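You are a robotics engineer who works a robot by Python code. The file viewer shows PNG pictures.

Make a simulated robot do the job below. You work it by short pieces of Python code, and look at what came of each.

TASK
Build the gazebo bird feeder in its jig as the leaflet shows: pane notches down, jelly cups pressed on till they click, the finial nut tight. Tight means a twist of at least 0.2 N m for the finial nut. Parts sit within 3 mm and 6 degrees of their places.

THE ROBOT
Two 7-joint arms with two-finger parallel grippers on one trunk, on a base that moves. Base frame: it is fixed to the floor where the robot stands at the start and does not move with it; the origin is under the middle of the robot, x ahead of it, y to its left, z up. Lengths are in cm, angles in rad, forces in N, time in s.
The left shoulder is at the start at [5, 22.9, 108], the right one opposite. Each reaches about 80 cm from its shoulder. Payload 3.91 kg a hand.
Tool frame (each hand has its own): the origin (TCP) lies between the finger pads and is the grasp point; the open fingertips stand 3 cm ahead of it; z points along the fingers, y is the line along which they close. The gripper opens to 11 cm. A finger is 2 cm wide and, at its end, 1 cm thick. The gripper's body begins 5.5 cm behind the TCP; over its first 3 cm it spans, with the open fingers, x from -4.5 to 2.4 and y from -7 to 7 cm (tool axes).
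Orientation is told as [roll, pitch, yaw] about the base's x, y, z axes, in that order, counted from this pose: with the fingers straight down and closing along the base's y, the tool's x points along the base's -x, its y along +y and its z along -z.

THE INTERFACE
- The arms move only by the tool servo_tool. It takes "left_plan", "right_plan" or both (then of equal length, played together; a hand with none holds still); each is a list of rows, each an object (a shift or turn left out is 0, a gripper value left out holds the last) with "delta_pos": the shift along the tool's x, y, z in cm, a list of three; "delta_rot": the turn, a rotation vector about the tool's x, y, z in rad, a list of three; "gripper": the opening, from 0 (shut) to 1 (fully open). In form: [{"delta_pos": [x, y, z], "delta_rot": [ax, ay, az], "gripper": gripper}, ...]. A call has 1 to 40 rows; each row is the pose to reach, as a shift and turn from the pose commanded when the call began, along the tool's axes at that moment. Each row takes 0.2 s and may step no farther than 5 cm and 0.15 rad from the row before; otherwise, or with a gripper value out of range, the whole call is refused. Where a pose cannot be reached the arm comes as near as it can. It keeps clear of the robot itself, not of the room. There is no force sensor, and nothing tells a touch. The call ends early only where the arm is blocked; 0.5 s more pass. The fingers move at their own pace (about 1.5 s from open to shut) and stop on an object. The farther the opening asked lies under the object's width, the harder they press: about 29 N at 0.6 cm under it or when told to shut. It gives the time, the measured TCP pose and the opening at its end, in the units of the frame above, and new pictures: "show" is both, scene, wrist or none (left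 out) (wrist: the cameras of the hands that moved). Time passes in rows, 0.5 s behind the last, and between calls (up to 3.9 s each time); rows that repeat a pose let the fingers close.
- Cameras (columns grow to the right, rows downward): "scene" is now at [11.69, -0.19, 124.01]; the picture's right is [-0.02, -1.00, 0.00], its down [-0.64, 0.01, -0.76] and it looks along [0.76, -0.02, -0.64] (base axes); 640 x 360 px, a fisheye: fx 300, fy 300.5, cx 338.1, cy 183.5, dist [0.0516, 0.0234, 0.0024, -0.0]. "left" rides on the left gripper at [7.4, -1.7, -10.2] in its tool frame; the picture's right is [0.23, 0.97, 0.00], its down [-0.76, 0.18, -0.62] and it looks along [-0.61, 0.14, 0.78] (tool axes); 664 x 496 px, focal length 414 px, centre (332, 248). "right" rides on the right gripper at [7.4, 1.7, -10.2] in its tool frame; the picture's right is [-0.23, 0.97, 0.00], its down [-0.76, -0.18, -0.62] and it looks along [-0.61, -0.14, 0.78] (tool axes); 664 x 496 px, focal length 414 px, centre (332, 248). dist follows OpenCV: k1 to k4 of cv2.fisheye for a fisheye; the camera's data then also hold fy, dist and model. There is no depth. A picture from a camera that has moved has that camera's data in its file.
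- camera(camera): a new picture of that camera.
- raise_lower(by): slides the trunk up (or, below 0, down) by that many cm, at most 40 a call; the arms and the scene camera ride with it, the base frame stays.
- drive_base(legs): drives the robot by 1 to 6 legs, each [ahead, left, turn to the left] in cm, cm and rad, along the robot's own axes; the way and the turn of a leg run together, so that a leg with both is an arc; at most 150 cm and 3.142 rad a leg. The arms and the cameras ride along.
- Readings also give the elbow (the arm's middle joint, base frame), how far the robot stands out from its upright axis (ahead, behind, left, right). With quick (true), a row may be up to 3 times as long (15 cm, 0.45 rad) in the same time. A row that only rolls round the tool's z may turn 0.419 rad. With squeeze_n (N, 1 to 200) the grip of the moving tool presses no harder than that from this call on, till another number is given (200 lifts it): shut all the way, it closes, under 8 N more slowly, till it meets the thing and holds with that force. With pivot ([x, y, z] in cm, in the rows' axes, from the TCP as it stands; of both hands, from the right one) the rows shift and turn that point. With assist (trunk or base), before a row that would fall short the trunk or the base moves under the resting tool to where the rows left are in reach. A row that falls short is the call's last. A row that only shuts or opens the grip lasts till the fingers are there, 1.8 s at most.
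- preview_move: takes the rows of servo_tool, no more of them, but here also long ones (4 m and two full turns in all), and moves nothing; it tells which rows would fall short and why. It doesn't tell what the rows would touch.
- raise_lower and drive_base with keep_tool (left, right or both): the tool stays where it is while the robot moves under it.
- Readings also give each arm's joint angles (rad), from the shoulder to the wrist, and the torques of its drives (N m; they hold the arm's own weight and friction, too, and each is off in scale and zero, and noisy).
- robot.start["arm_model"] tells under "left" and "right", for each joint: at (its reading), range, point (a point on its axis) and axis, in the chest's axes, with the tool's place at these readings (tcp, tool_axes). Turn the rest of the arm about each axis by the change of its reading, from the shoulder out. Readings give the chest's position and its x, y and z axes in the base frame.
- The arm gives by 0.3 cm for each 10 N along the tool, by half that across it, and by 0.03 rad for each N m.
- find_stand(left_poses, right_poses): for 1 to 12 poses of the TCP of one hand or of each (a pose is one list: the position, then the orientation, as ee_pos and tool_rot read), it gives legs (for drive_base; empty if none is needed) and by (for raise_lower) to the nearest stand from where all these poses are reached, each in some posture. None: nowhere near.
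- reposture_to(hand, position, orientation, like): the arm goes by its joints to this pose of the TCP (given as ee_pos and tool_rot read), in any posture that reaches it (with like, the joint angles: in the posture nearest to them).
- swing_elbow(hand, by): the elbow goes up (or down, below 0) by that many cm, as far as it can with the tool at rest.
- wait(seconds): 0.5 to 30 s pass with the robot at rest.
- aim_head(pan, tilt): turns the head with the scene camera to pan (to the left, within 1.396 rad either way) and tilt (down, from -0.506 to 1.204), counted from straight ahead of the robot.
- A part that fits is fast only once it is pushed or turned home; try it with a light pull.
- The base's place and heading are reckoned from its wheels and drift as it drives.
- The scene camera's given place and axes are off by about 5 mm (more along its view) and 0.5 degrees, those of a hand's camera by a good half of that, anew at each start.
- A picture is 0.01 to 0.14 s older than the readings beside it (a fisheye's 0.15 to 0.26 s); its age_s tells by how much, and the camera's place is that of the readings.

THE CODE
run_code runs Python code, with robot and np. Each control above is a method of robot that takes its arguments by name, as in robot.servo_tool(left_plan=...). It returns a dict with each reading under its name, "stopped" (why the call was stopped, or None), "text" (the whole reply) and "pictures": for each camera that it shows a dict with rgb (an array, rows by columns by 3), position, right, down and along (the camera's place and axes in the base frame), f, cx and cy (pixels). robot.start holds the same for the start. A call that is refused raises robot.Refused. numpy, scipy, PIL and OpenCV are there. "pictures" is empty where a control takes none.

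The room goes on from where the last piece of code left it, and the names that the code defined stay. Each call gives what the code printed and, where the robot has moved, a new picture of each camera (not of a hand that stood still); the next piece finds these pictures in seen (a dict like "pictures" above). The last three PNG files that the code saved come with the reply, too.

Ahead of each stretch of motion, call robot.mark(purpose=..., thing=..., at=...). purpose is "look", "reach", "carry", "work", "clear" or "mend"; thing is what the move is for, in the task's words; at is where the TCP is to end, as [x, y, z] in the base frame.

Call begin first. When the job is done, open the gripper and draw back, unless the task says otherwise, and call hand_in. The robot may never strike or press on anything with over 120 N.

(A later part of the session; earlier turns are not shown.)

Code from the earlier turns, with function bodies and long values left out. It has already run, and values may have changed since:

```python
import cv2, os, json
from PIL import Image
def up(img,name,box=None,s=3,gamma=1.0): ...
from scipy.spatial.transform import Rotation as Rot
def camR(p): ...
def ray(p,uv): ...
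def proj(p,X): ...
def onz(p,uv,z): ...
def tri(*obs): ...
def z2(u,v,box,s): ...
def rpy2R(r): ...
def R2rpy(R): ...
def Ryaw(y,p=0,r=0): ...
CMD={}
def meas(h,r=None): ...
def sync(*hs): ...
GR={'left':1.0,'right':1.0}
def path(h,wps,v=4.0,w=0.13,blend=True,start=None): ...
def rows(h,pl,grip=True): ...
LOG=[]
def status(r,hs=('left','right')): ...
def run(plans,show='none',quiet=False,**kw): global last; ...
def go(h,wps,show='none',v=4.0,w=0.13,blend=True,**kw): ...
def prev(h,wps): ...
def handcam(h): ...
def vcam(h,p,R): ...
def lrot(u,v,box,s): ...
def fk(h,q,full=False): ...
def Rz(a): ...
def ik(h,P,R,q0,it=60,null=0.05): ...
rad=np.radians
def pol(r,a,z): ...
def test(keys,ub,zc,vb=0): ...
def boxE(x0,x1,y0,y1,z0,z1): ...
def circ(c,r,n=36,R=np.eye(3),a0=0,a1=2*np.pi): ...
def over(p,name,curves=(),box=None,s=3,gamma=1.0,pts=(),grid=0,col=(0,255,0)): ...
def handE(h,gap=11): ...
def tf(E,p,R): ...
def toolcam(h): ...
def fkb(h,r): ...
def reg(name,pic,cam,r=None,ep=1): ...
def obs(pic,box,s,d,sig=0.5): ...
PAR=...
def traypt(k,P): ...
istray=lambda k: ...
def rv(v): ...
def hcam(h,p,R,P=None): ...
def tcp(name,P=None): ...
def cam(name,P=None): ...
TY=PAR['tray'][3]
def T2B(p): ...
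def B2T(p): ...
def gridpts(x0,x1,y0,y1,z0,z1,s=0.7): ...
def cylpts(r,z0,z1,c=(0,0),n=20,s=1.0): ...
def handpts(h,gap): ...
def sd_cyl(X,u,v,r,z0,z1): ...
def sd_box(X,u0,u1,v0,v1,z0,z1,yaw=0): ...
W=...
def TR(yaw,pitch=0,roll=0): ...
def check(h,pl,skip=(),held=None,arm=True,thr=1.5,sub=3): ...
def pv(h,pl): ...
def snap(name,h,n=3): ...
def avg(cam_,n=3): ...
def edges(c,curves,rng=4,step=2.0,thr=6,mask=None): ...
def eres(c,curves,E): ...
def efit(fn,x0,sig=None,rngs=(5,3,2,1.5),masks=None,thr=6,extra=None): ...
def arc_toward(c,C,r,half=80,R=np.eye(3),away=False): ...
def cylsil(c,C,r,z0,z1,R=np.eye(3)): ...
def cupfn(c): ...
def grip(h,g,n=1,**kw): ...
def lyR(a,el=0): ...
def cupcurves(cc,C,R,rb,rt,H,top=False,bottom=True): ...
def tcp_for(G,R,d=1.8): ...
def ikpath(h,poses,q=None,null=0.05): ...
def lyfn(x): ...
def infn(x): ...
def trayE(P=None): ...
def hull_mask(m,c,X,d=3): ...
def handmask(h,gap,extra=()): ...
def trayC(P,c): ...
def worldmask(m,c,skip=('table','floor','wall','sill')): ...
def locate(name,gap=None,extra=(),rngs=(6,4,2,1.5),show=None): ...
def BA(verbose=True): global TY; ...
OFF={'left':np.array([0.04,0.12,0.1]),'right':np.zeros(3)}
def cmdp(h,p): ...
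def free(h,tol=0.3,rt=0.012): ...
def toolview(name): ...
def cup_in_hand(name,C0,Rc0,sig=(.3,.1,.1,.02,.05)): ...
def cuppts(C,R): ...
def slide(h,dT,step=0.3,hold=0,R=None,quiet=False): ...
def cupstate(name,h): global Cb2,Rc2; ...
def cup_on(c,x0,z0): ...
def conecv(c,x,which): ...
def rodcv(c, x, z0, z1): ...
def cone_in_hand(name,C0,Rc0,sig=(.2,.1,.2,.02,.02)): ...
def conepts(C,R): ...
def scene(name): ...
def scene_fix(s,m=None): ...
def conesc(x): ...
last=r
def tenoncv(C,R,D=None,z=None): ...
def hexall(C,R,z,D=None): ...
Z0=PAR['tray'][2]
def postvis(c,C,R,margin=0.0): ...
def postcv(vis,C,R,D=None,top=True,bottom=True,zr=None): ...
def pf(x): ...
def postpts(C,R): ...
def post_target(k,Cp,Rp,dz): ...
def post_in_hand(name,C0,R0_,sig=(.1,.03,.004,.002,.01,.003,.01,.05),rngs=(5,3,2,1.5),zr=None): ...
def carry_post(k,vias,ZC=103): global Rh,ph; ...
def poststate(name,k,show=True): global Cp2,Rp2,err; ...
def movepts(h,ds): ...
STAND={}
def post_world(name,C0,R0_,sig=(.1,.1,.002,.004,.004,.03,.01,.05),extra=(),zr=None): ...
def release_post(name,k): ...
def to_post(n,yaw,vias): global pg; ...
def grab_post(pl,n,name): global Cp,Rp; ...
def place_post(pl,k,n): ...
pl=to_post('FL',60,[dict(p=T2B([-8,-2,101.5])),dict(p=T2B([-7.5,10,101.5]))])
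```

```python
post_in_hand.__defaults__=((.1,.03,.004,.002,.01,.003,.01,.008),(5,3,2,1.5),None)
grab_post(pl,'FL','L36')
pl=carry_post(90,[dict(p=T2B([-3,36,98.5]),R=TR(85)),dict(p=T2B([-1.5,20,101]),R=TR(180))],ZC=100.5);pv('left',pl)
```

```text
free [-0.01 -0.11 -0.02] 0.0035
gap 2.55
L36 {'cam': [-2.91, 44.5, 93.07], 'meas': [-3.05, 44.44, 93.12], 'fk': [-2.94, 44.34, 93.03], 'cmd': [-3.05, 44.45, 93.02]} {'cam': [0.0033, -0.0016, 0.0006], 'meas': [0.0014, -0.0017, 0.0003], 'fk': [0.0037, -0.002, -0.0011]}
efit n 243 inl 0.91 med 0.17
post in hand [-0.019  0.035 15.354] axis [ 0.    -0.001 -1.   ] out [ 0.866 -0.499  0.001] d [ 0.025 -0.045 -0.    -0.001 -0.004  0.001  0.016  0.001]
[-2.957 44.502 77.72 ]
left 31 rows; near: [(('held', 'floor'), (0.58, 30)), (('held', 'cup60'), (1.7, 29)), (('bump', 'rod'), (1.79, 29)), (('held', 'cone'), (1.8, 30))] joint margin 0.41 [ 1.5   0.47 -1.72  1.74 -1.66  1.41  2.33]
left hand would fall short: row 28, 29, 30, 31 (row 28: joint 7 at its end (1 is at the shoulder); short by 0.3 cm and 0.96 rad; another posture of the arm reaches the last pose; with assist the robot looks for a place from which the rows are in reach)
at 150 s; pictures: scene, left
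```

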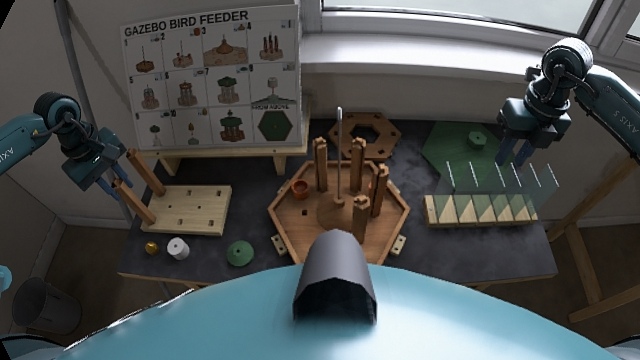

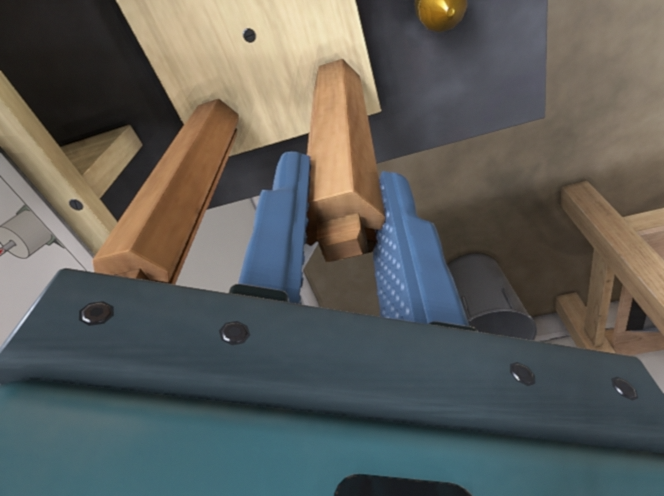

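```python
def rows(h,pl,grip=True):
    p0,R0_=CMD[h];o=[];pr=np.zeros(3)
    for p,R,g in pl:
        v=Rot.from_matrix(R0_.T@R).as_rotvec();a=np.linalg.norm(v)
        if a>1:
            w=v*(1-2*np.pi/a)
            if np.linalg.norm(w-pr)<np.linalg.norm(v-pr): v=w
        pr=v;d=dict(delta_pos=(R0_.T@(p-p0)).round(4).tolist(),delta_rot=v.round(5).tolist())
        if grip and abs(g-GR[h])>1e-6 or any('gripper' in x for x in o): d['gripper']=float(np.clip(g,0,1))
        o.append(d)
    return o
print([x['delta_rot'] for x in rows('left',pl)[-7:]]);pv('left',pl)
```

```text
[[0.00024, -0.00121, -2.83146], [0.00029, -0.00146, -2.95764], [0.00034, -0.00172, -3.08288], [0.00037, -0.00185, -3.14221], [0.00037, -0.00185, -3.14221], [0.00037, -0.00185, -3.14221], [0.00037, -0.00185, -3.14221]]
every row is in reach
at 150 s; pictures: scene
```

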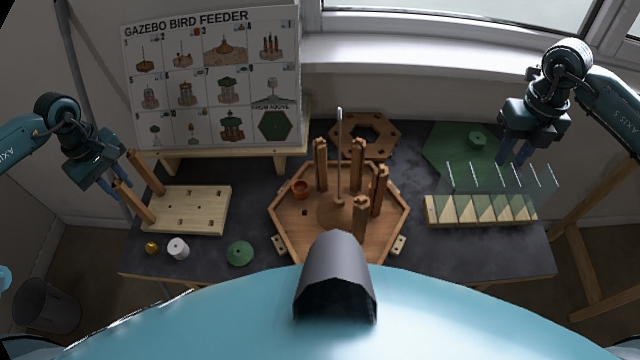

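```python
place_post(pl,90,'L37')
pl=to_post('BL',120,[dict(p=T2B([0,12,100.5]),R=TR(228))]);pv('left',pl)
```

```text
L37a {'cam': [0.15, 7.47, 94.91], 'meas': [0.06, 7.44, 94.77], 'fk': [0.04, 7.41, 94.78], 'cmd': [-0.06, 7.48, 94.73]} {'cam': [-0.0007, -0.0, -0.0041], 'meas': [0.0015, -0.0009, -0.0037], 'fk': [0.0005, -0.0011, -0.0023]}
efit n 493 inl 0.98 med 0.21
L37a e [-0.222 -0.003  0.025 -0.001 -0.005  0.002] sd [0.032 0.021 0.009] tcp [-0.14  7.46 94.84] off cmd [-0.08 -0.01  0.11] [-0.001 -0.006 -0.002]
efit n 244 inl 0.73 med 0.28
post in hand [-0.01   0.06  15.353] axis [ 0.004 -0.002 -1.   ] out [ 0.87  -0.493  0.004] d [ 0.057  0.013 -0.    -0.001 -0.003  0.007  0.012  0.001]
>>> tenon off hole (u,v) [-0.018 -0.097] (rad,tan) [-0.097  0.018] shoulder above floor 1.84 rot [-0.005 -0.005 -0.009] elbow [-11.29   35.233 113.18 ]
L37b {'cam': [0.14, 7.6, 93.91], 'meas': [0.04, 7.54, 93.88], 'fk': [0.03, 7.55, 93.81], 'cmd': [-0.04, 7.57, 93.81]} {'cam': [-0.0023, -0.0019, -0.0014], 'meas': [0.0006, -0.0005, -0.0037], 'fk': [-0.001, 0.0008, -0.0017]}
efit n 515 inl 0.94 med 0.21
L37b e [-0.179 -0.01   0.019  0.    -0.005  0.001] sd [0.025 0.013 0.007] tcp [-0.11  7.57 93.88] off cmd [-0.07 -0.    0.07] [-0.001 -0.006 -0.001]
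efit n 250 inl 0.75 med 0.27
post in hand [-0.009  0.035 15.353] axis [ 0.004  0.001 -1.   ] out [ 0.866 -0.5    0.003] d [ 0.06   0.024 -0.     0.002 -0.004 -0.001  0.008  0.001]
>>> tenon off hole (u,v) [-0.01   0.028] (rad,tan) [0.028 0.01 ] shoulder above floor 0.88 rot [-0.004 -0.003 -0.   ] elbow [-11.969  35.55  112.74 ]
free [ 0.03 -0.08 -0.05] 0.0021
L37c {'cam': [-0.05, 7.57, 93.2], 'meas': [-0.06, 7.46, 92.98], 'fk': [-0.0, 7.55, 93.09], 'cmd': [-0.03, 7.55, 92.64]} {'cam': [0.0002, -0.0019, -0.0016], 'meas': [0.0015, -0.0009, -0.0037], 'fk': [-0.0002, -0.0026, -0.0021]}
efit n 515 inl 0.95 med 0.22
L37c e [-0.127  0.009 -0.026  0.    -0.004  0.001] sd [0.024 0.015 0.008] tcp [-0.16  7.55 93.06] off cmd [-0.13 -0.01  0.42] [ 0.001 -0.006 -0.002]
efit n 246 inl 0.72 med 0.32
post in hand [ 0.012  0.02  15.353] axis [ 0.003  0.001 -1.   ] out [ 0.866 -0.501  0.002] d [ 0.071  0.021 -0.     0.003 -0.003 -0.001  0.001  0.001]
>>> tenon off hole (u,v) [-0.06   0.057] (rad,tan) [0.057 0.06 ] shoulder above floor 0.05 rot [-0.001 -0.003 -0.   ] elbow [-11.41   35.146 112.51 ]
L37d {'cam': [-0.05, 7.58, 93.19], 'meas': [-0.06, 7.47, 92.98], 'fk': [-0.09, 7.39, 92.99], 'cmd': [-0.03, 7.55, 92.99]} {'cam': [0.0002, -0.0013, -0.0017], 'meas': [0.0015, -0.0009, -0.0037], 'fk': [0.001, -0.0014, -0.0041]}
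efit n 439 inl 0.97 med 0.21
L37d e [-0.1    0.062  0.003  0.    -0.004  0.001] sd [0.026 0.015 0.007] tcp [-0.16  7.55 93.06] off cmd [-0.13 -0.    0.07] [ 0.001 -0.005 -0.002]
efit n 340 inl 0.69 med 0.33
>>> post 90 stands off [0.063 0.05 ] tilt [-0.002 -0.001] yaw -0.017
left 24 rows; near: [(('fing', 'post90'), (1.28, 2)), (('fing', 'post30'), (1.46, 0)), (('fing', 'postBL'), (1.51, 23)), (('bump', 'rod'), (1.87, 0))] joint margin 0.40 [ 1.4   1.12 -1.62  1.37 -1.61  1.35 -0.79]
every row is in reach
at 160 s; pictures: scene, left
```

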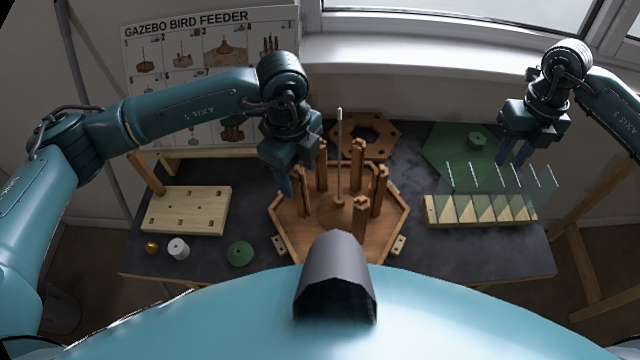

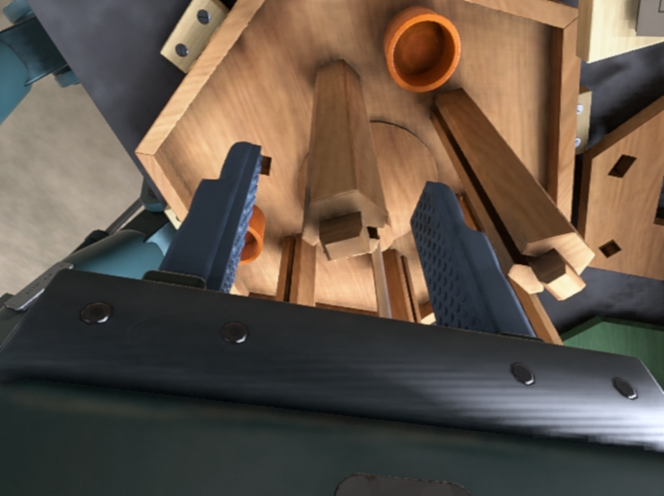

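```python
grab_post(pl,'BL','L38')
pl=carry_post(150,[dict(p=T2B([2,36,98.5]),R=TR(100)),dict(p=T2B([-8.5,14,100.5]),R=TR(25))],ZC=100);pv('left',pl)
```

```text
free [ 0.01  0.01 -0.01] 0.0045
gap 2.56
L38 {'cam': [5.08, 44.65, 93.14], 'meas': [5.0, 44.54, 93.07], 'fk': [5.09, 44.58, 93.06], 'cmd': [5.0, 44.45, 93.02]} {'cam': [-0.0038, 0.0028, 0.0019], 'meas': [-0.0028, 0.0004, 0.0022], 'fk': [-0.0034, 0.0018, 0.0034]}
efit n 254 inl 0.90 med 0.17
post in hand [-0.028 -0.001 15.368] axis [ 0.004  0.    -1.   ] out [0.866 0.5   0.003] d [-0.054 -0.04   0.    -0.003 -0.002 -0.    -0.001 -0.001]
[ 5.01 44.57 77.72]
left 22 rows; near: [(('held', 'floor'), (0.58, 21)), (('held', 'cup180'), (1.56, 20)), (('bump', 'rod'), (1.8, 21)), (('held', 'cone'), (1.85, 21))] joint margin 0.34 [ 1.5   0.39 -1.74  1.91 -1.69  1.41 -1.61]
every row is in reach
at 166 s; pictures: scene, left
```

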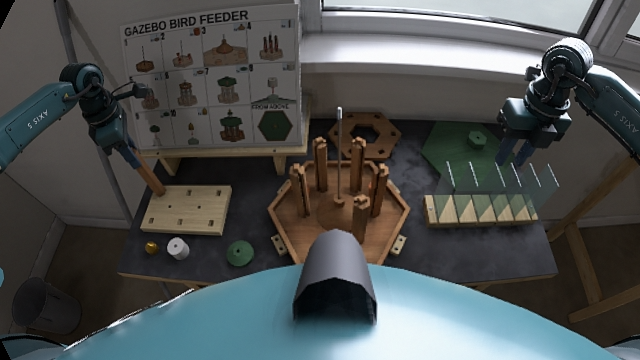

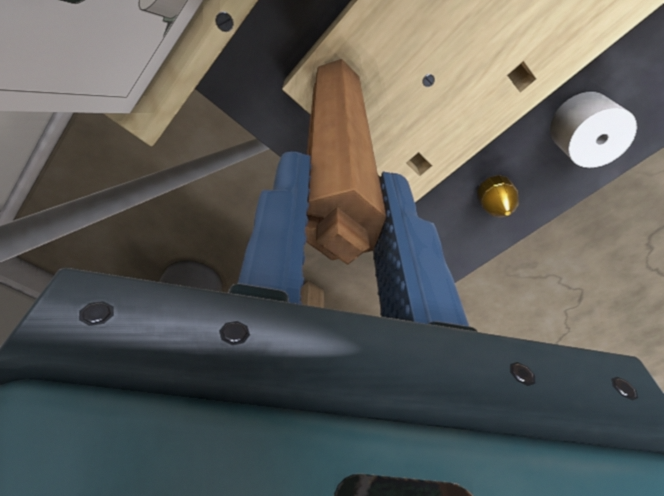

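```python
place_post(pl,150,'L39')
for yaw,pt,P in[(-75,-55,[-6.5,21.5,105]),(-60,-55,[-11,19.5,105]),(-50,-55,[-14,18,105]),(-70,-50,[-8,21,107])]:
    vc=hcam('left',T2B(P),TR(yaw,pt));print(yaw,B2T(vc['position']),proj(vc,[T2B([0,0,z]) for z in(93,100,107,110)]).round().tolist())
    pl=path('left',[dict(p=CMD['left'][0]+[0,0,4.5],v=2),dict(p=T2B([-9,10,101]),R=TR(-8,-5)),dict(p=T2B(P),R=TR(yaw,pt))]);print(ikpath('left',pl,null=0.02))
```

```text
L39a {'cam': [-6.36, 3.73, 94.85], 'meas': [-6.39, 3.72, 94.84], 'fk': [-6.54, 3.71, 94.85], 'cmd': [-6.52, 3.7, 94.74]} {'cam': [-0.0001, 0.0038, 0.0048], 'meas': [-0.0009, 0.0043, 0.0058], 'fk': [-0.0008, 0.0039, 0.0059]}
efit n 448 inl 0.99 med 0.18
L39a e [-0.135 -0.007 -0.002  0.001 -0.001 -0.001] sd [0.031 0.018 0.018] tcp [-6.57  3.73 94.84] off cmd [-0.04  0.03  0.1 ] [0.001 0.003 0.005]
efit n 239 inl 0.89 med 0.18
post in hand [-0.05  -0.008 15.368] axis [ 0.005  0.    -1.   ] out [0.849 0.528 0.004] d [-0.003 -0.009  0.    -0.    -0.001  0.033  0.    -0.001]
>>> tenon off hole (u,v) [-0.118 -0.007] (rad,tan) [0.099 0.065] shoulder above floor 1.82 rot [ 0.001  0.002 -0.028] elbow [-10.195  33.22  114.28 ]
L39b {'cam': [-6.26, 3.85, 93.87], 'meas': [-6.27, 3.68, 93.86], 'fk': [-6.42, 3.69, 93.95], 'cmd': [-6.4, 3.7, 93.85]} {'cam': [-0.0002, 0.0029, 0.0059], 'meas': [-0.001, 0.0053, 0.0058], 'fk': [-0.0004, 0.0038, 0.0059]}
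efit n 441 inl 1.00 med 0.15
L39b e [-0.099 -0.018  0.023  0.002 -0.001 -0.   ] sd [0.023 0.017 0.014] tcp [-6.42  3.73 93.92] off cmd [-0.01  0.03  0.07] [0.001 0.003 0.006]
efit n 237 inl 0.88 med 0.19
post in hand [-0.045 -0.007 15.368] axis [ 0.005  0.    -1.   ] out [0.85  0.527 0.004] d [-0.003 -0.009  0.    -0.    -0.001  0.032  0.    -0.001]
>>> tenon off hole (u,v) [0.02  0.002] (rad,tan) [-0.016 -0.011] shoulder above floor 0.89 rot [ 0.001  0.003 -0.026] elbow [-10.364  33.329 113.82 ]
free [ 0.02 -0.07 -0.02] 0.007
L39c {'cam': [-6.37, 3.66, 93.12], 'meas': [-6.39, 3.7, 92.97], 'fk': [-6.44, 3.65, 93.11], 'cmd': [-6.42, 3.7, 92.65]} {'cam': [0.0018, 0.0026, -0.0013], 'meas': [0.0024, 0.0027, -0.0012], 'fk': [0.0028, 0.0032, -0.0008]}
efit n 449 inl 0.99 med 0.15
L39c e [-0.039  0.016  0.023  0.001 -0.001  0.002] sd [0.025 0.016 0.015] tcp [-6.44  3.69 93.09] off cmd [-0.02 -0.01  0.44] [0.003 0.002 0.001]
efit n 246 inl 0.85 med 0.24
post in hand [-0.051 -0.007 15.368] axis [ 0.005  0.001 -1.   ] out [0.853 0.522 0.005] d [-0.005 -0.003  0.     0.    -0.001  0.026 -0.001 -0.   ]
>>> tenon off hole (u,v) [ 0.034 -0.006] (rad,tan) [-0.033 -0.012] shoulder above floor 0.07 rot [ 0.003  0.001 -0.025] elbow [-10.374  33.602 113.41 ]
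L39d {'cam': [-6.31, 3.77, 93.08], 'meas': [-6.3, 3.64, 93.16], 'fk': [-6.44, 3.68, 93.2], 'cmd': [-6.42, 3.7, 93.0]} {'cam': [0.0005, 0.0018, -0.0022], 'meas': [0.0024, 0.0027, -0.0012], 'fk': [0.0027, 0.0021, -0.0003]}
efit n 413 inl 1.00 med 0.13
L39d e [-0.083 -0.039  0.032  0.003 -0.    -0.001] sd [0.018 0.02  0.017] tcp [-6.44  3.67 93.18] off cmd [-0.02 -0.03  0.18] [ 0.005  0.002 -0.003]
efit n 334 inl 0.79 med 0.20
>>> post 150 stands off [-0.058 -0.038] tilt [ 0.002 -0.002] yaw -0.033
-75 [-11.985  33.599 104.788] [[334.0, 84.0], [319.0, 166.0], [304.0, 247.0], [298.0, 281.0]]
('err 33.60 marg 0.00', array([ 0.79,  1.48, -0.94,  2.18, -0.96,  0.78, -3.  ]))
-60 [-19.429  29.768 104.788] [[323.0, 81.0], [308.0, 164.0], [293.0, 245.0], [287.0, 279.0]]
('err 16.22 marg 0.00', array([ 1.4 ,  1.65, -1.65,  2.5 , -1.44,  0.48, -3.  ]))
-50 [-24.084  26.648 104.788] [[315.0, 81.0], [301.0, 163.0], [286.0, 243.0], [280.0, 277.0]]
('err 16.48 marg 0.00', array([ 1.28,  1.76, -1.61,  2.51, -2.05,  0.44, -2.9 ]))
-70 [-14.508  32.546 107.931] [[328.0, 87.0], [314.0, 166.0], [300.0, 246.0], [294.0, 280.0]]
('err 24.62 marg 0.00', array([ 1.24,  1.54, -1.31,  2.31, -1.12,  0.77, -3.  ]))
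at 174 s; pictures: scene, left
```

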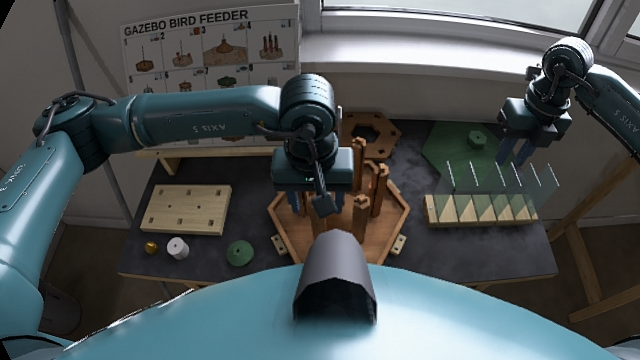

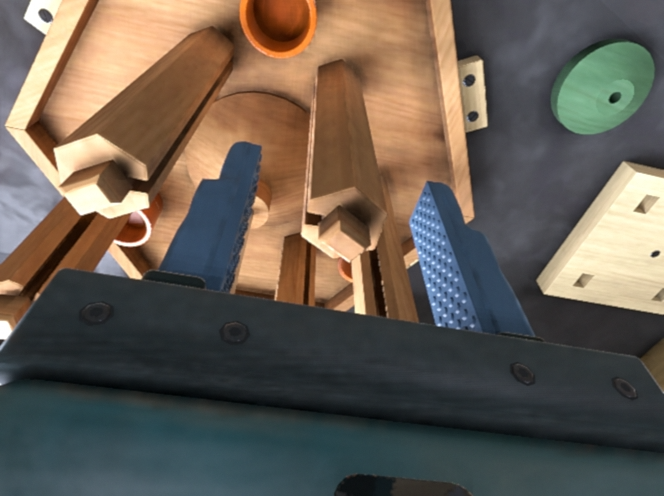

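```python
pw=T2B([-9.4,35.1,97])
pl=path('left',[dict(p=CMD['left'][0]+[0,0,4.8],v=2),dict(p=T2B([-8.5,10,99.5])),dict(p=pw,R=TR(20))]);check('left',pl,thr=2.5)
robot.mark(purpose='clear',thing='post',at=pw.round(1).tolist())
run({'left':pl});snap('L40','left')
c=snap('R21','right')
PN=dict(w=2.97,t=0.15,H=14.9)
def panecv(C,R,D=None,parts='tv',zr=None):
    """pane frame: origin at bottom centre, x along width, y normal, z up"""
    D=D or PN;w,t,H=D['w'],D['t'],D['H'];P=lambda x,y,z:C+R@[x,y,z];o=[]
    if 't' in parts: o+=[np.array([P(-w*.95,s*t,H),P(w*.95,s*t,H)]) for s in(1,-1)]+[np.array([P(s*w,-t*.8,H),P(s*w,t*.8,H)]) for s in(1,-1)]
    z0,z1=zr or(2.5,H-0.2)
    if 'v' in parts: o+=[np.linspace(P(a*w,b*t,z0),P(a*w,b*t,z1),3) for a in(1,-1) for b in(1,-1)]
    return o
for i in range(6): print(i,[B2T(PAR['x_%s%d'%(k,i)]).round(2) for k in 'nf' if 'x_%s%d'%(k,i) in PAR])
over(c,'r.png',panecv(T2B([0.4,-30.7,76.5]),Rz(TY)@rv([0.065,0,0])),(240,0,460,230),5,grid=10)
c=cam('R10');up(c['rgb'],'l.png',(430,0,664,240),5)
```

```text
left 12 rows; near: [(('fing', 'post150'), (1.09, 3)), (('fing', 'post210'), (1.36, 1)), (('bump', 'rod'), (1.7, 0))] joint margin 0.28 [ 1.46  1.43 -1.64  2.16 -1.68  1.43 -2.06]
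t 176.9 stopped: None chest [26.4, -9.48, 121.48]
  left [56.68 28.93 97.06] [0.002 0.001 0.458] gap 6.05 err [ 0.08 -0.09  0.06] [ 0.001  0.002 -0.002]
     q [1.278, 1.428, -1.452, 2.161, -1.7, 1.454, -2.059] tau [4.34, 0.25, 7.01, 0.04, -0.2, 0.18, 0.35]
L40 {'cam': [-9.16, 35.05, 97.21], 'meas': [-9.33, 35.01, 97.06], 'fk': [-9.32, 35.06, 97.05], 'cmd': [-9.4, 35.1, 97.0]} {'cam': [0.0004, 0.0024, -0.002], 'meas': [0.0014, 0.0018, -0.0015], 'fk': [0.0004, 0.0023, -0.0008]}
R21 {'cam': [0.32, -31.7, 97.99], 'meas': [0.44, -31.69, 97.94], 'fk': [0.44, -31.63, 98.01], 'cmd': [0.41, -31.65, 98.0]} {'cam': [0.0012, 0.0017, 0.0013], 'meas': [0.0001, -0.001, -0.001], 'fk': [0.0001, 0.0008, -0.0009]}
0 [array([ -2.48, -21.04,  91.34]), array([  3.43, -21.  ,  91.37])]
1 [array([ -2.48, -25.81,  91.35]), array([  3.38, -25.8 ,  91.39])]
2 [array([ -2.58, -31.65,  91.45]), array([  3.36, -31.68,  91.39])]
3 [array([ -2.58, -35.38,  91.5 ]), array([  3.28, -35.32,  91.52])]
4 [array([ -2.48, -40.17,  91.41]), array([  3.38, -40.2 ,  91.4 ])]
5 [array([ -2.44, -45.  ,  91.34])]
r.png box (240, 0) s 5
at 177 s; pictures: scene, left, r.png, l.png
```

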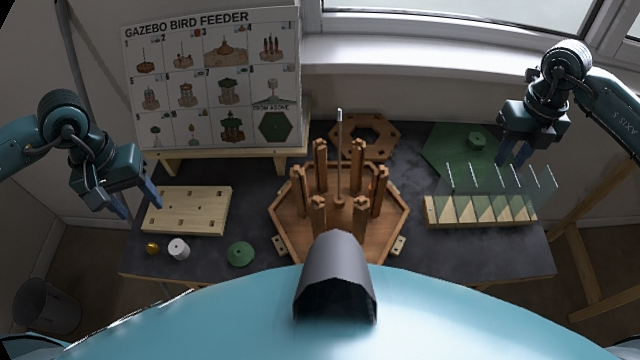

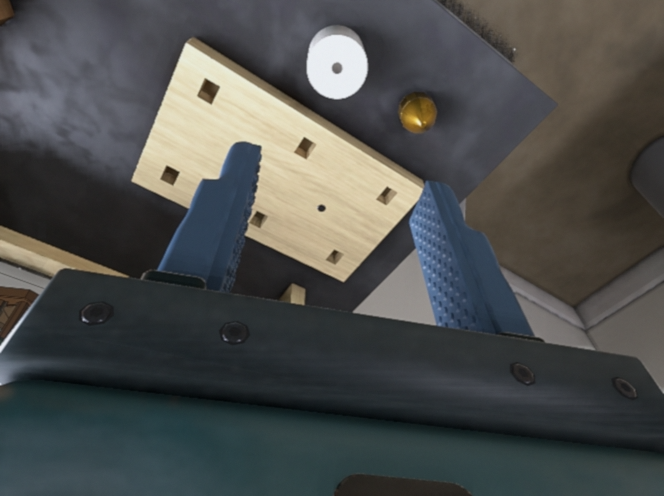

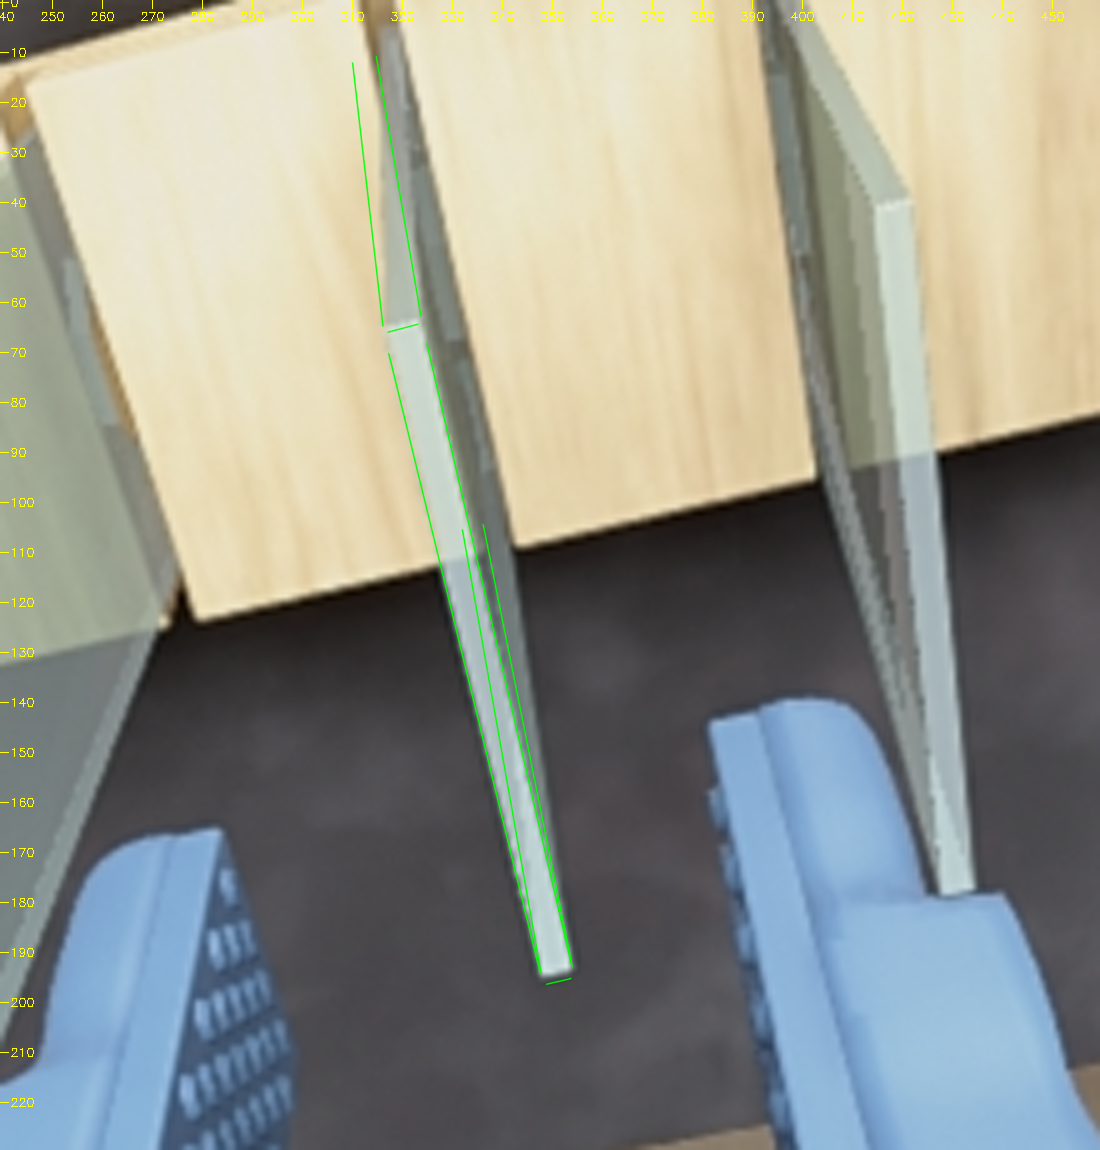

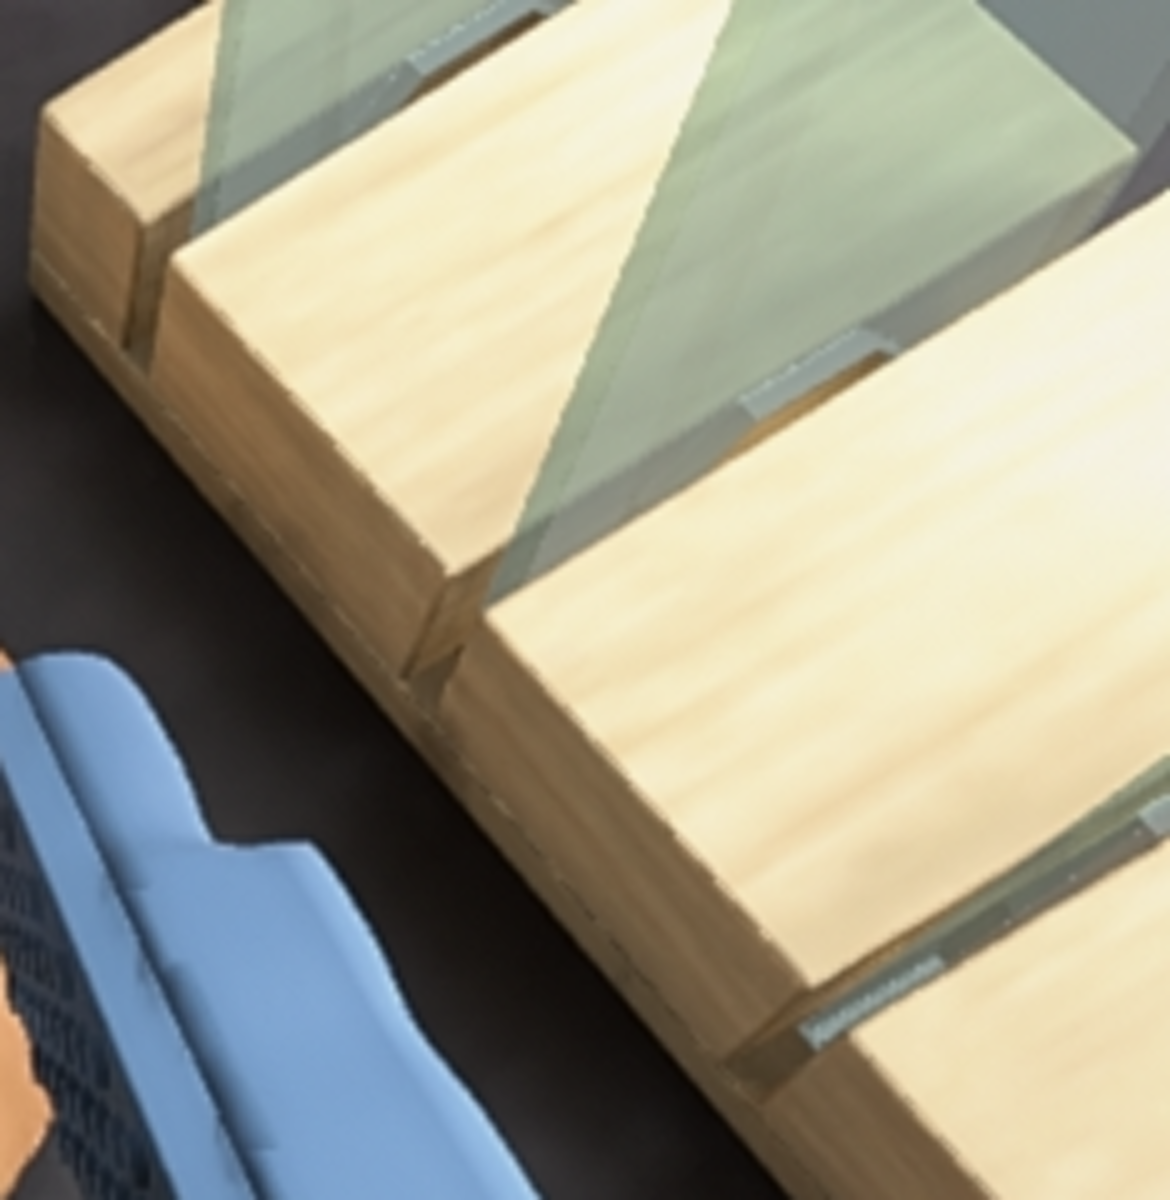

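```python
def rectify(c,C,R,half=2.0,s=200):
    g=np.linspace(-half,half,int(2*half*s));X,Y=np.meshgrid(g,g[::-1]);P=C+np.stack([X,Y,0*X],-1).reshape(-1,3)@R.T
    uv=proj(c,P).reshape(len(g),len(g),2).astype(np.float32);im=cv2.remap(c['rgb'],uv[...,0],uv[...,1],cv2.INTER_CUBIC)
    for k in np.arange(-half,half,0.5):
        i=int((k+half)*s);cv2.line(im,(i,0),(i,10),(0,255,0));cv2.line(im,(0,i),(10,i),(0,255,0))
    cv2.drawMarker(im,(int(half*s),int(half*s)),(0,255,0));return im
ims=[]
for n,k in[('L35d',270),('L39d',210),('L35d',210),('L29',330),('L33d',330),('L37d',30)]:
    ims.append(rectify(cam(n),T2B(STAND[k][0])*[1,1,0]+[0,0,Z0+15.05],Rz(TY+rad(k)),1.75,170))
Image.fromarray(np.vstack([np.hstack(ims[:3]),np.hstack(ims[3:])])).save('l.png');print(ims[0].shape)
```

```text
(595, 595, 3)
at 177 s; pictures: l.png
```

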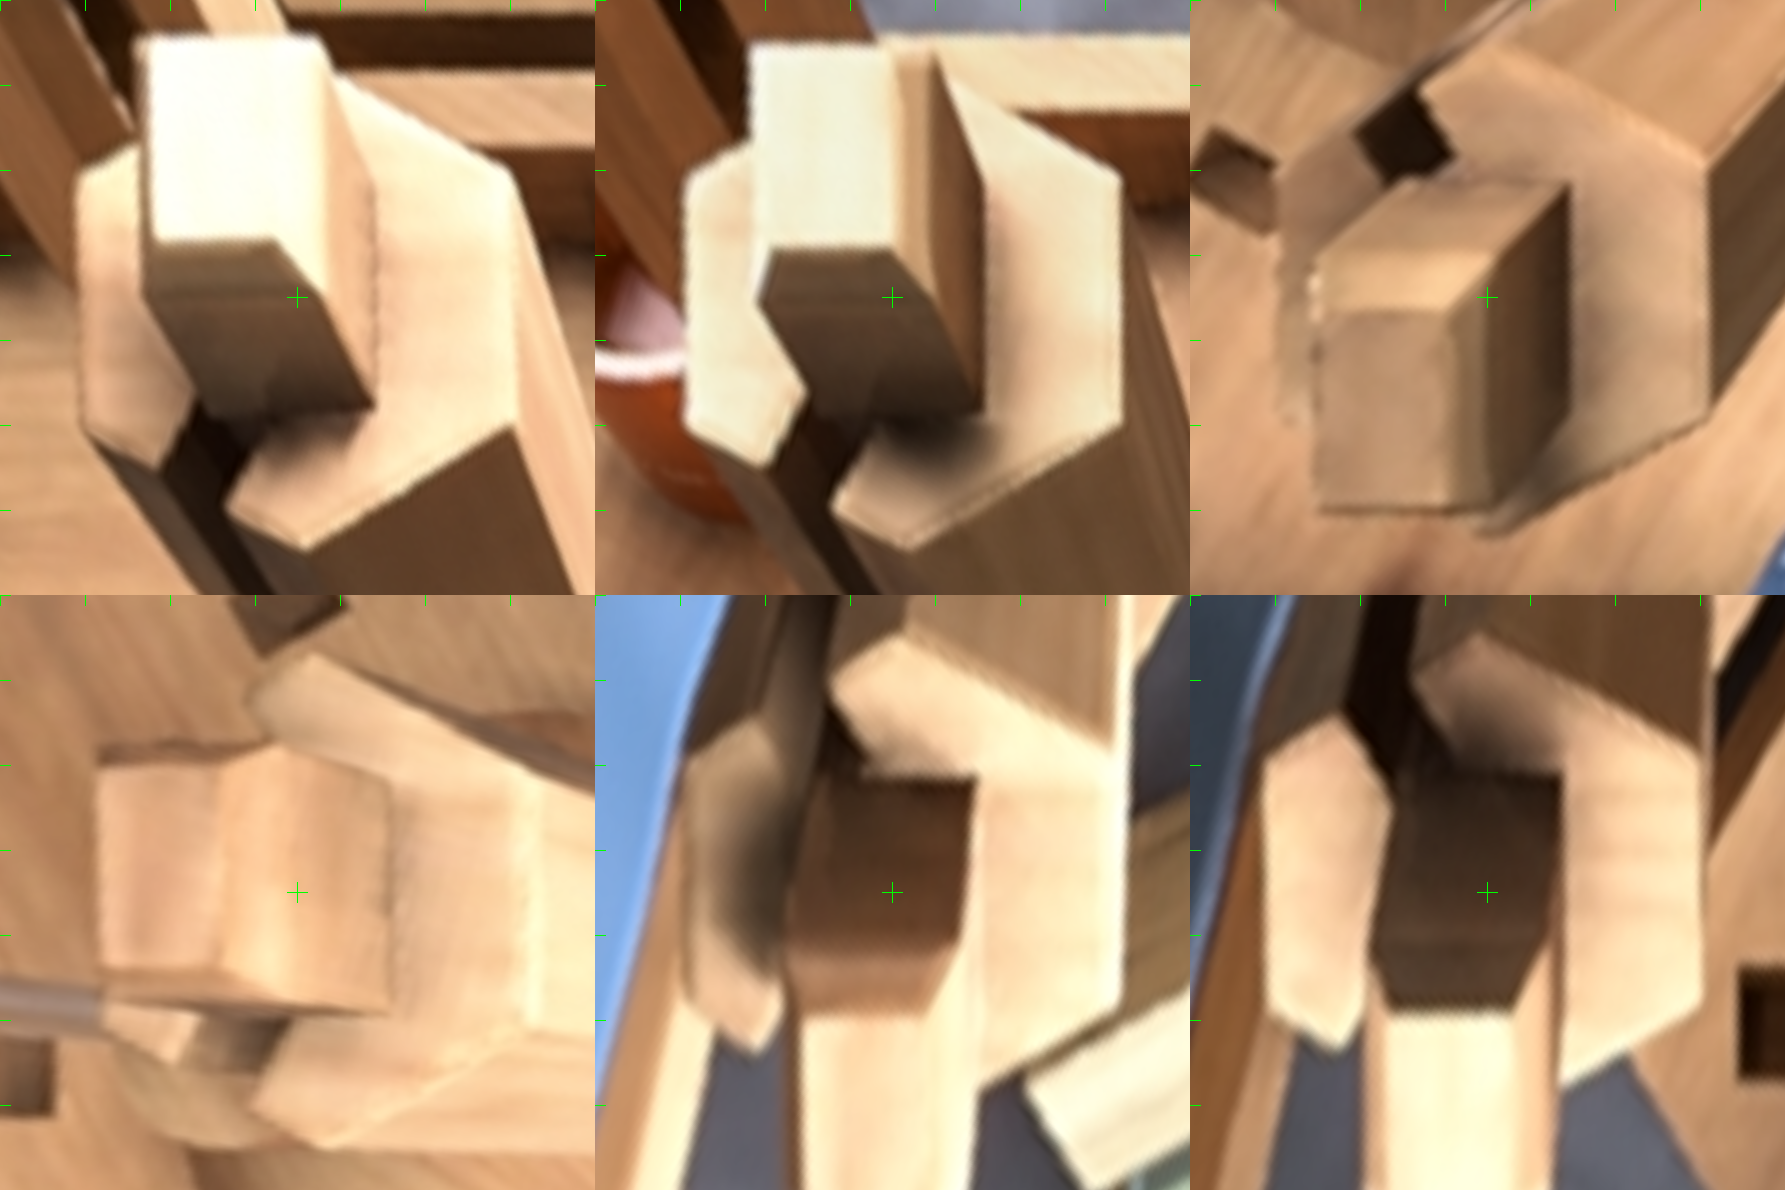

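```python
print(W['pane2'],W['post30'],W['rod'],W['prack'],W['ring'],W['roof'],W['knob'])
over(cam('R21'),'a.png',s=2)
s=scene('S9');over(s,'b.png',s=2)
```

```text
('b', np.float64(-2.5854823157313698), np.float64(4.01451768426863), np.float64(-32.25391770863491), np.float64(-31.05391770863491), 77, np.float64(91.45574006338308)) ('c', np.float64(6.49519052838329), np.float64(3.7499999999999996), 1.47, 77, 93.9) ('c', 0, 0, 0.3, 77, 106.9) ('b', -5.1, 7.2, 26, 47.1, 75, 77.7) ('c', 23.5, -6.9, 9.5, 75, 78.4) ('c', 17.9, -35.1, 13, 75, 79) ('c', 17.9, -35.1, 2.5, 75, 83.4)
a.png box (0, 0) s 2
b.png box (0, 0) s 2
at 177 s; pictures: a.png, b.png
```

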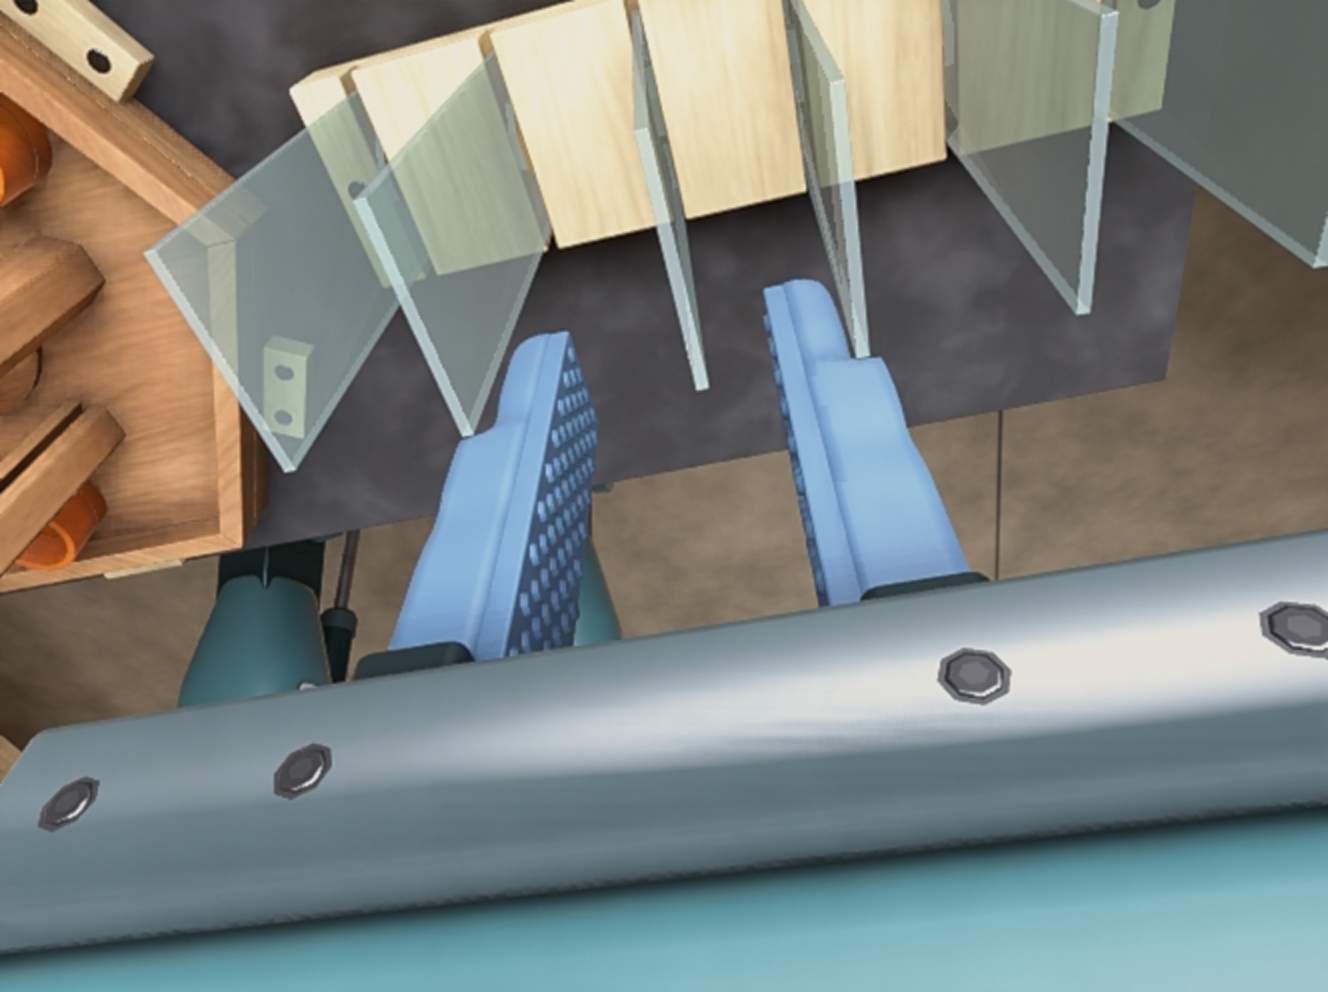

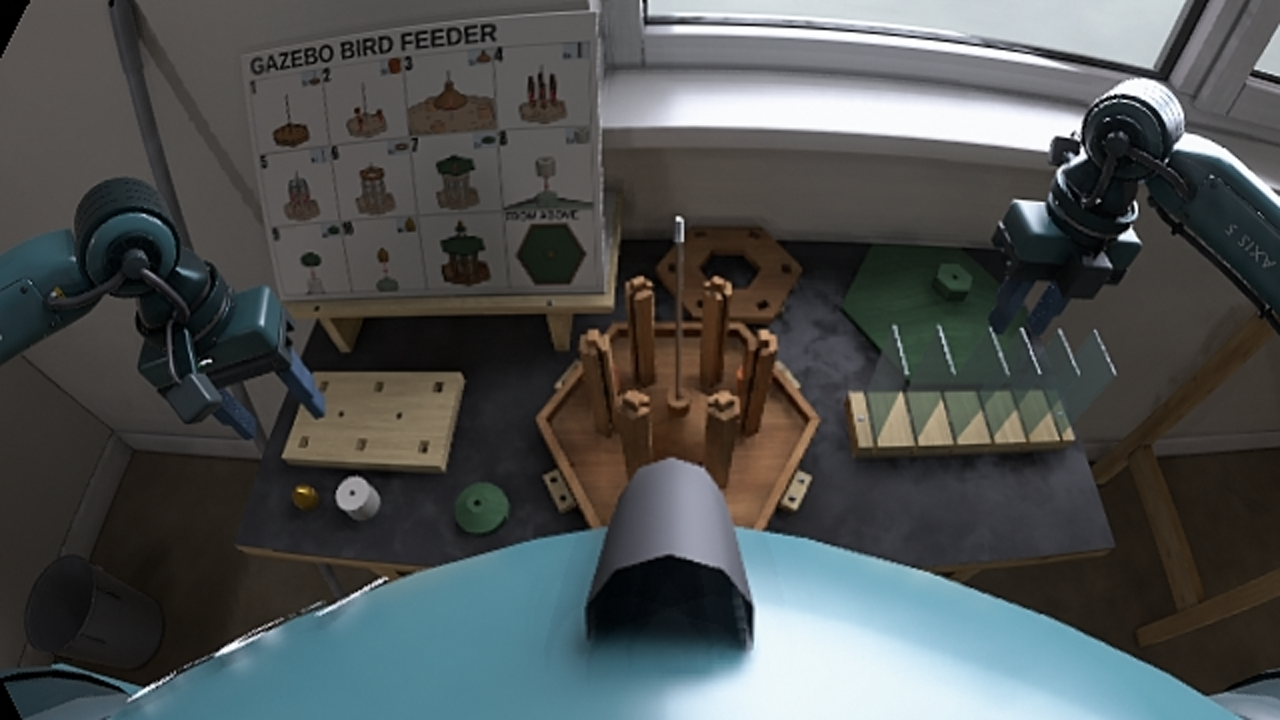

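```python
print(last['text'][-1500:])
print(OFF,GR,B2T(CMD['right'][0]),CMD['right'][1].round(3))
import re
print([ (i,re.findall(r'[^.]*squeez[^.]*\.',r['text'])) for i,r in enumerate(LOG) if 'squeez' in r['text']][-3:])
h='right'
Rg=TR(-180)
pl=path(h,[dict(p=T2B([0.39,-31.05,95.5]),R=Rg,v=1.6),dict(p=T2B([0.39,-31.05,92.2]),v=1.1)])
check(h,pl,thr=1.5)
print([B2T(p[0]).round(2) for p in pl])
print(robot.start['text'][:200])
```

```text
time: 176.9
left_ee_pos: [56.68, 28.93, 97.06]
left_tool_rot: [0.002, 0.001, 0.458]
left_finger_gap: 6.05
left_joint angles: [1.278, 1.428, -1.452, 2.161, -1.7, 1.454, -2.059]
left_joint torques: [4.34, 0.25, 7.01, 0.04, -0.2, 0.18, 0.35]
left_elbow: [31.27, 44.45, 119.91]
right_ee_pos: [73.75, -36.28, 97.94]
right_tool_rot: [0.0, 0.001, -3.032]
right_finger_gap: 3.25
right_joint angles: [1.04, 1.072, -1.042, 1.834, -1.794, 1.684, 0.688]
right_joint torques: [11.83, 2.48, 4.21, 0.07, -0.07, 0.08, -0.03]
right_elbow: [51.78, -56.33, 114.18]
left joints allow a turn about the tool's z of: [0.873, -5.061]
trunk travel left (down, up): [-43.2, 7.1]
robot x, y, heading: [26.15, -9.25, 0.115]
stands out: [54.1, 29.5, 59.6, 56.3]
chest position: [26.4, -9.48, 121.48]
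chest axes: [[0.9935, 0.1141, 0.0], [-0.1141, 0.9935, 0.0], [0.0, 0.0, 1.0]]
head pan, tilt: [-0.002, 0.949]
{'left': array([0.05, 0.05, 0.08]), 'right': array([0., 0., 0.])} {'left': 0.55, 'right': 0.3} [  0.405 -31.649  98.   ] [[ 0.994  0.11   0.   ]
 [ 0.11  -0.994  0.   ]
 [ 0.     0.    -1.   ]]
[]
right 6 rows; near: [(('fing', 'pane2'), (0.45, 5)), (('fing', 'pane3'), (0.48, 5)), (('fing', 'pane1'), (1.39, 5))] joint margin 0.35 [ 1.05  1.07 -1.24  1.8  -1.84  1.5   0.7 ]
[array([  0.4 , -31.48,  97.28]), array([  0.39, -31.15,  95.87]), array([  0.39, -31.05,  94.73]), array([  0.39, -31.05,  93.72]), array([  0.39, -31.05,  92.71]), array([  0.39, -31.05,  92.2 ])]
time: 0.0
left_ee_pos: [41.13, 6.6, 103.56]
left_tool_rot: [0.0, 0.001, 0.002]
left_finger_gap: 10.99
left_joint angles: [1.761, 0.435, -1.335, 1.745, -1.339, 1.847, -1.778]
left_joint torques: [8.75,
at 177 s; pictures: none, as the robot has not moved
```

```python
robot.mark(purpose='reach',thing='pane',at=T2B([0.39,-31.05,92.2]).round(1).tolist())
run({h:pl})
if free(h):
    grip(h,0.0)
    c=snap('R22',h);over(c,'a.png',s=2)
    print(last['right_finger_gap'])
```

```text
t 178.5 stopped: None chest [26.4, -9.49, 121.48]
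  right [ 73.66 -35.65  92.12] [ 0.     0.001 -3.03 ] gap 3.25 err [ 0.03  0.   -0.08] [ 0.    -0.001  0.001]
     q [0.941, 1.042, -1.093, 1.794, -1.883, 1.56, 0.682] tau [11.88, 3.17, 4.27, 0.49, -0.01, 0.05, -0.01]
free [ 0.02 -0.03 -0.08] 0.0018
t 179.5 stopped: None chest [26.4, -9.48, 121.48]
  right [ 73.65 -35.64  92.14] [ 0.     0.001 -3.03 ] gap 0.21 err [ 0.02  0.01 -0.06] [ 0.    -0.001  0.001]
     q [0.941, 1.042, -1.093, 1.796, -1.883, 1.56, 0.682] tau [11.73, 2.95, 4.21, 0.47, 0.03, 0.05, -0.08]
R22 {'cam': [0.33, -31.05, 92.26], 'meas': [0.42, -31.04, 92.14], 'fk': [0.36, -31.05, 92.14], 'cmd': [0.39, -31.05, 92.2]} {'cam': [0.0002, 0.0005, -0.0009], 'meas': [0.0001, -0.001, 0.0011], 'fk': [-0.0002, 0.0009, 0.0029]}
a.png box (0, 0) s 2
0.21
at 180 s; pictures: scene, right, a.png
```

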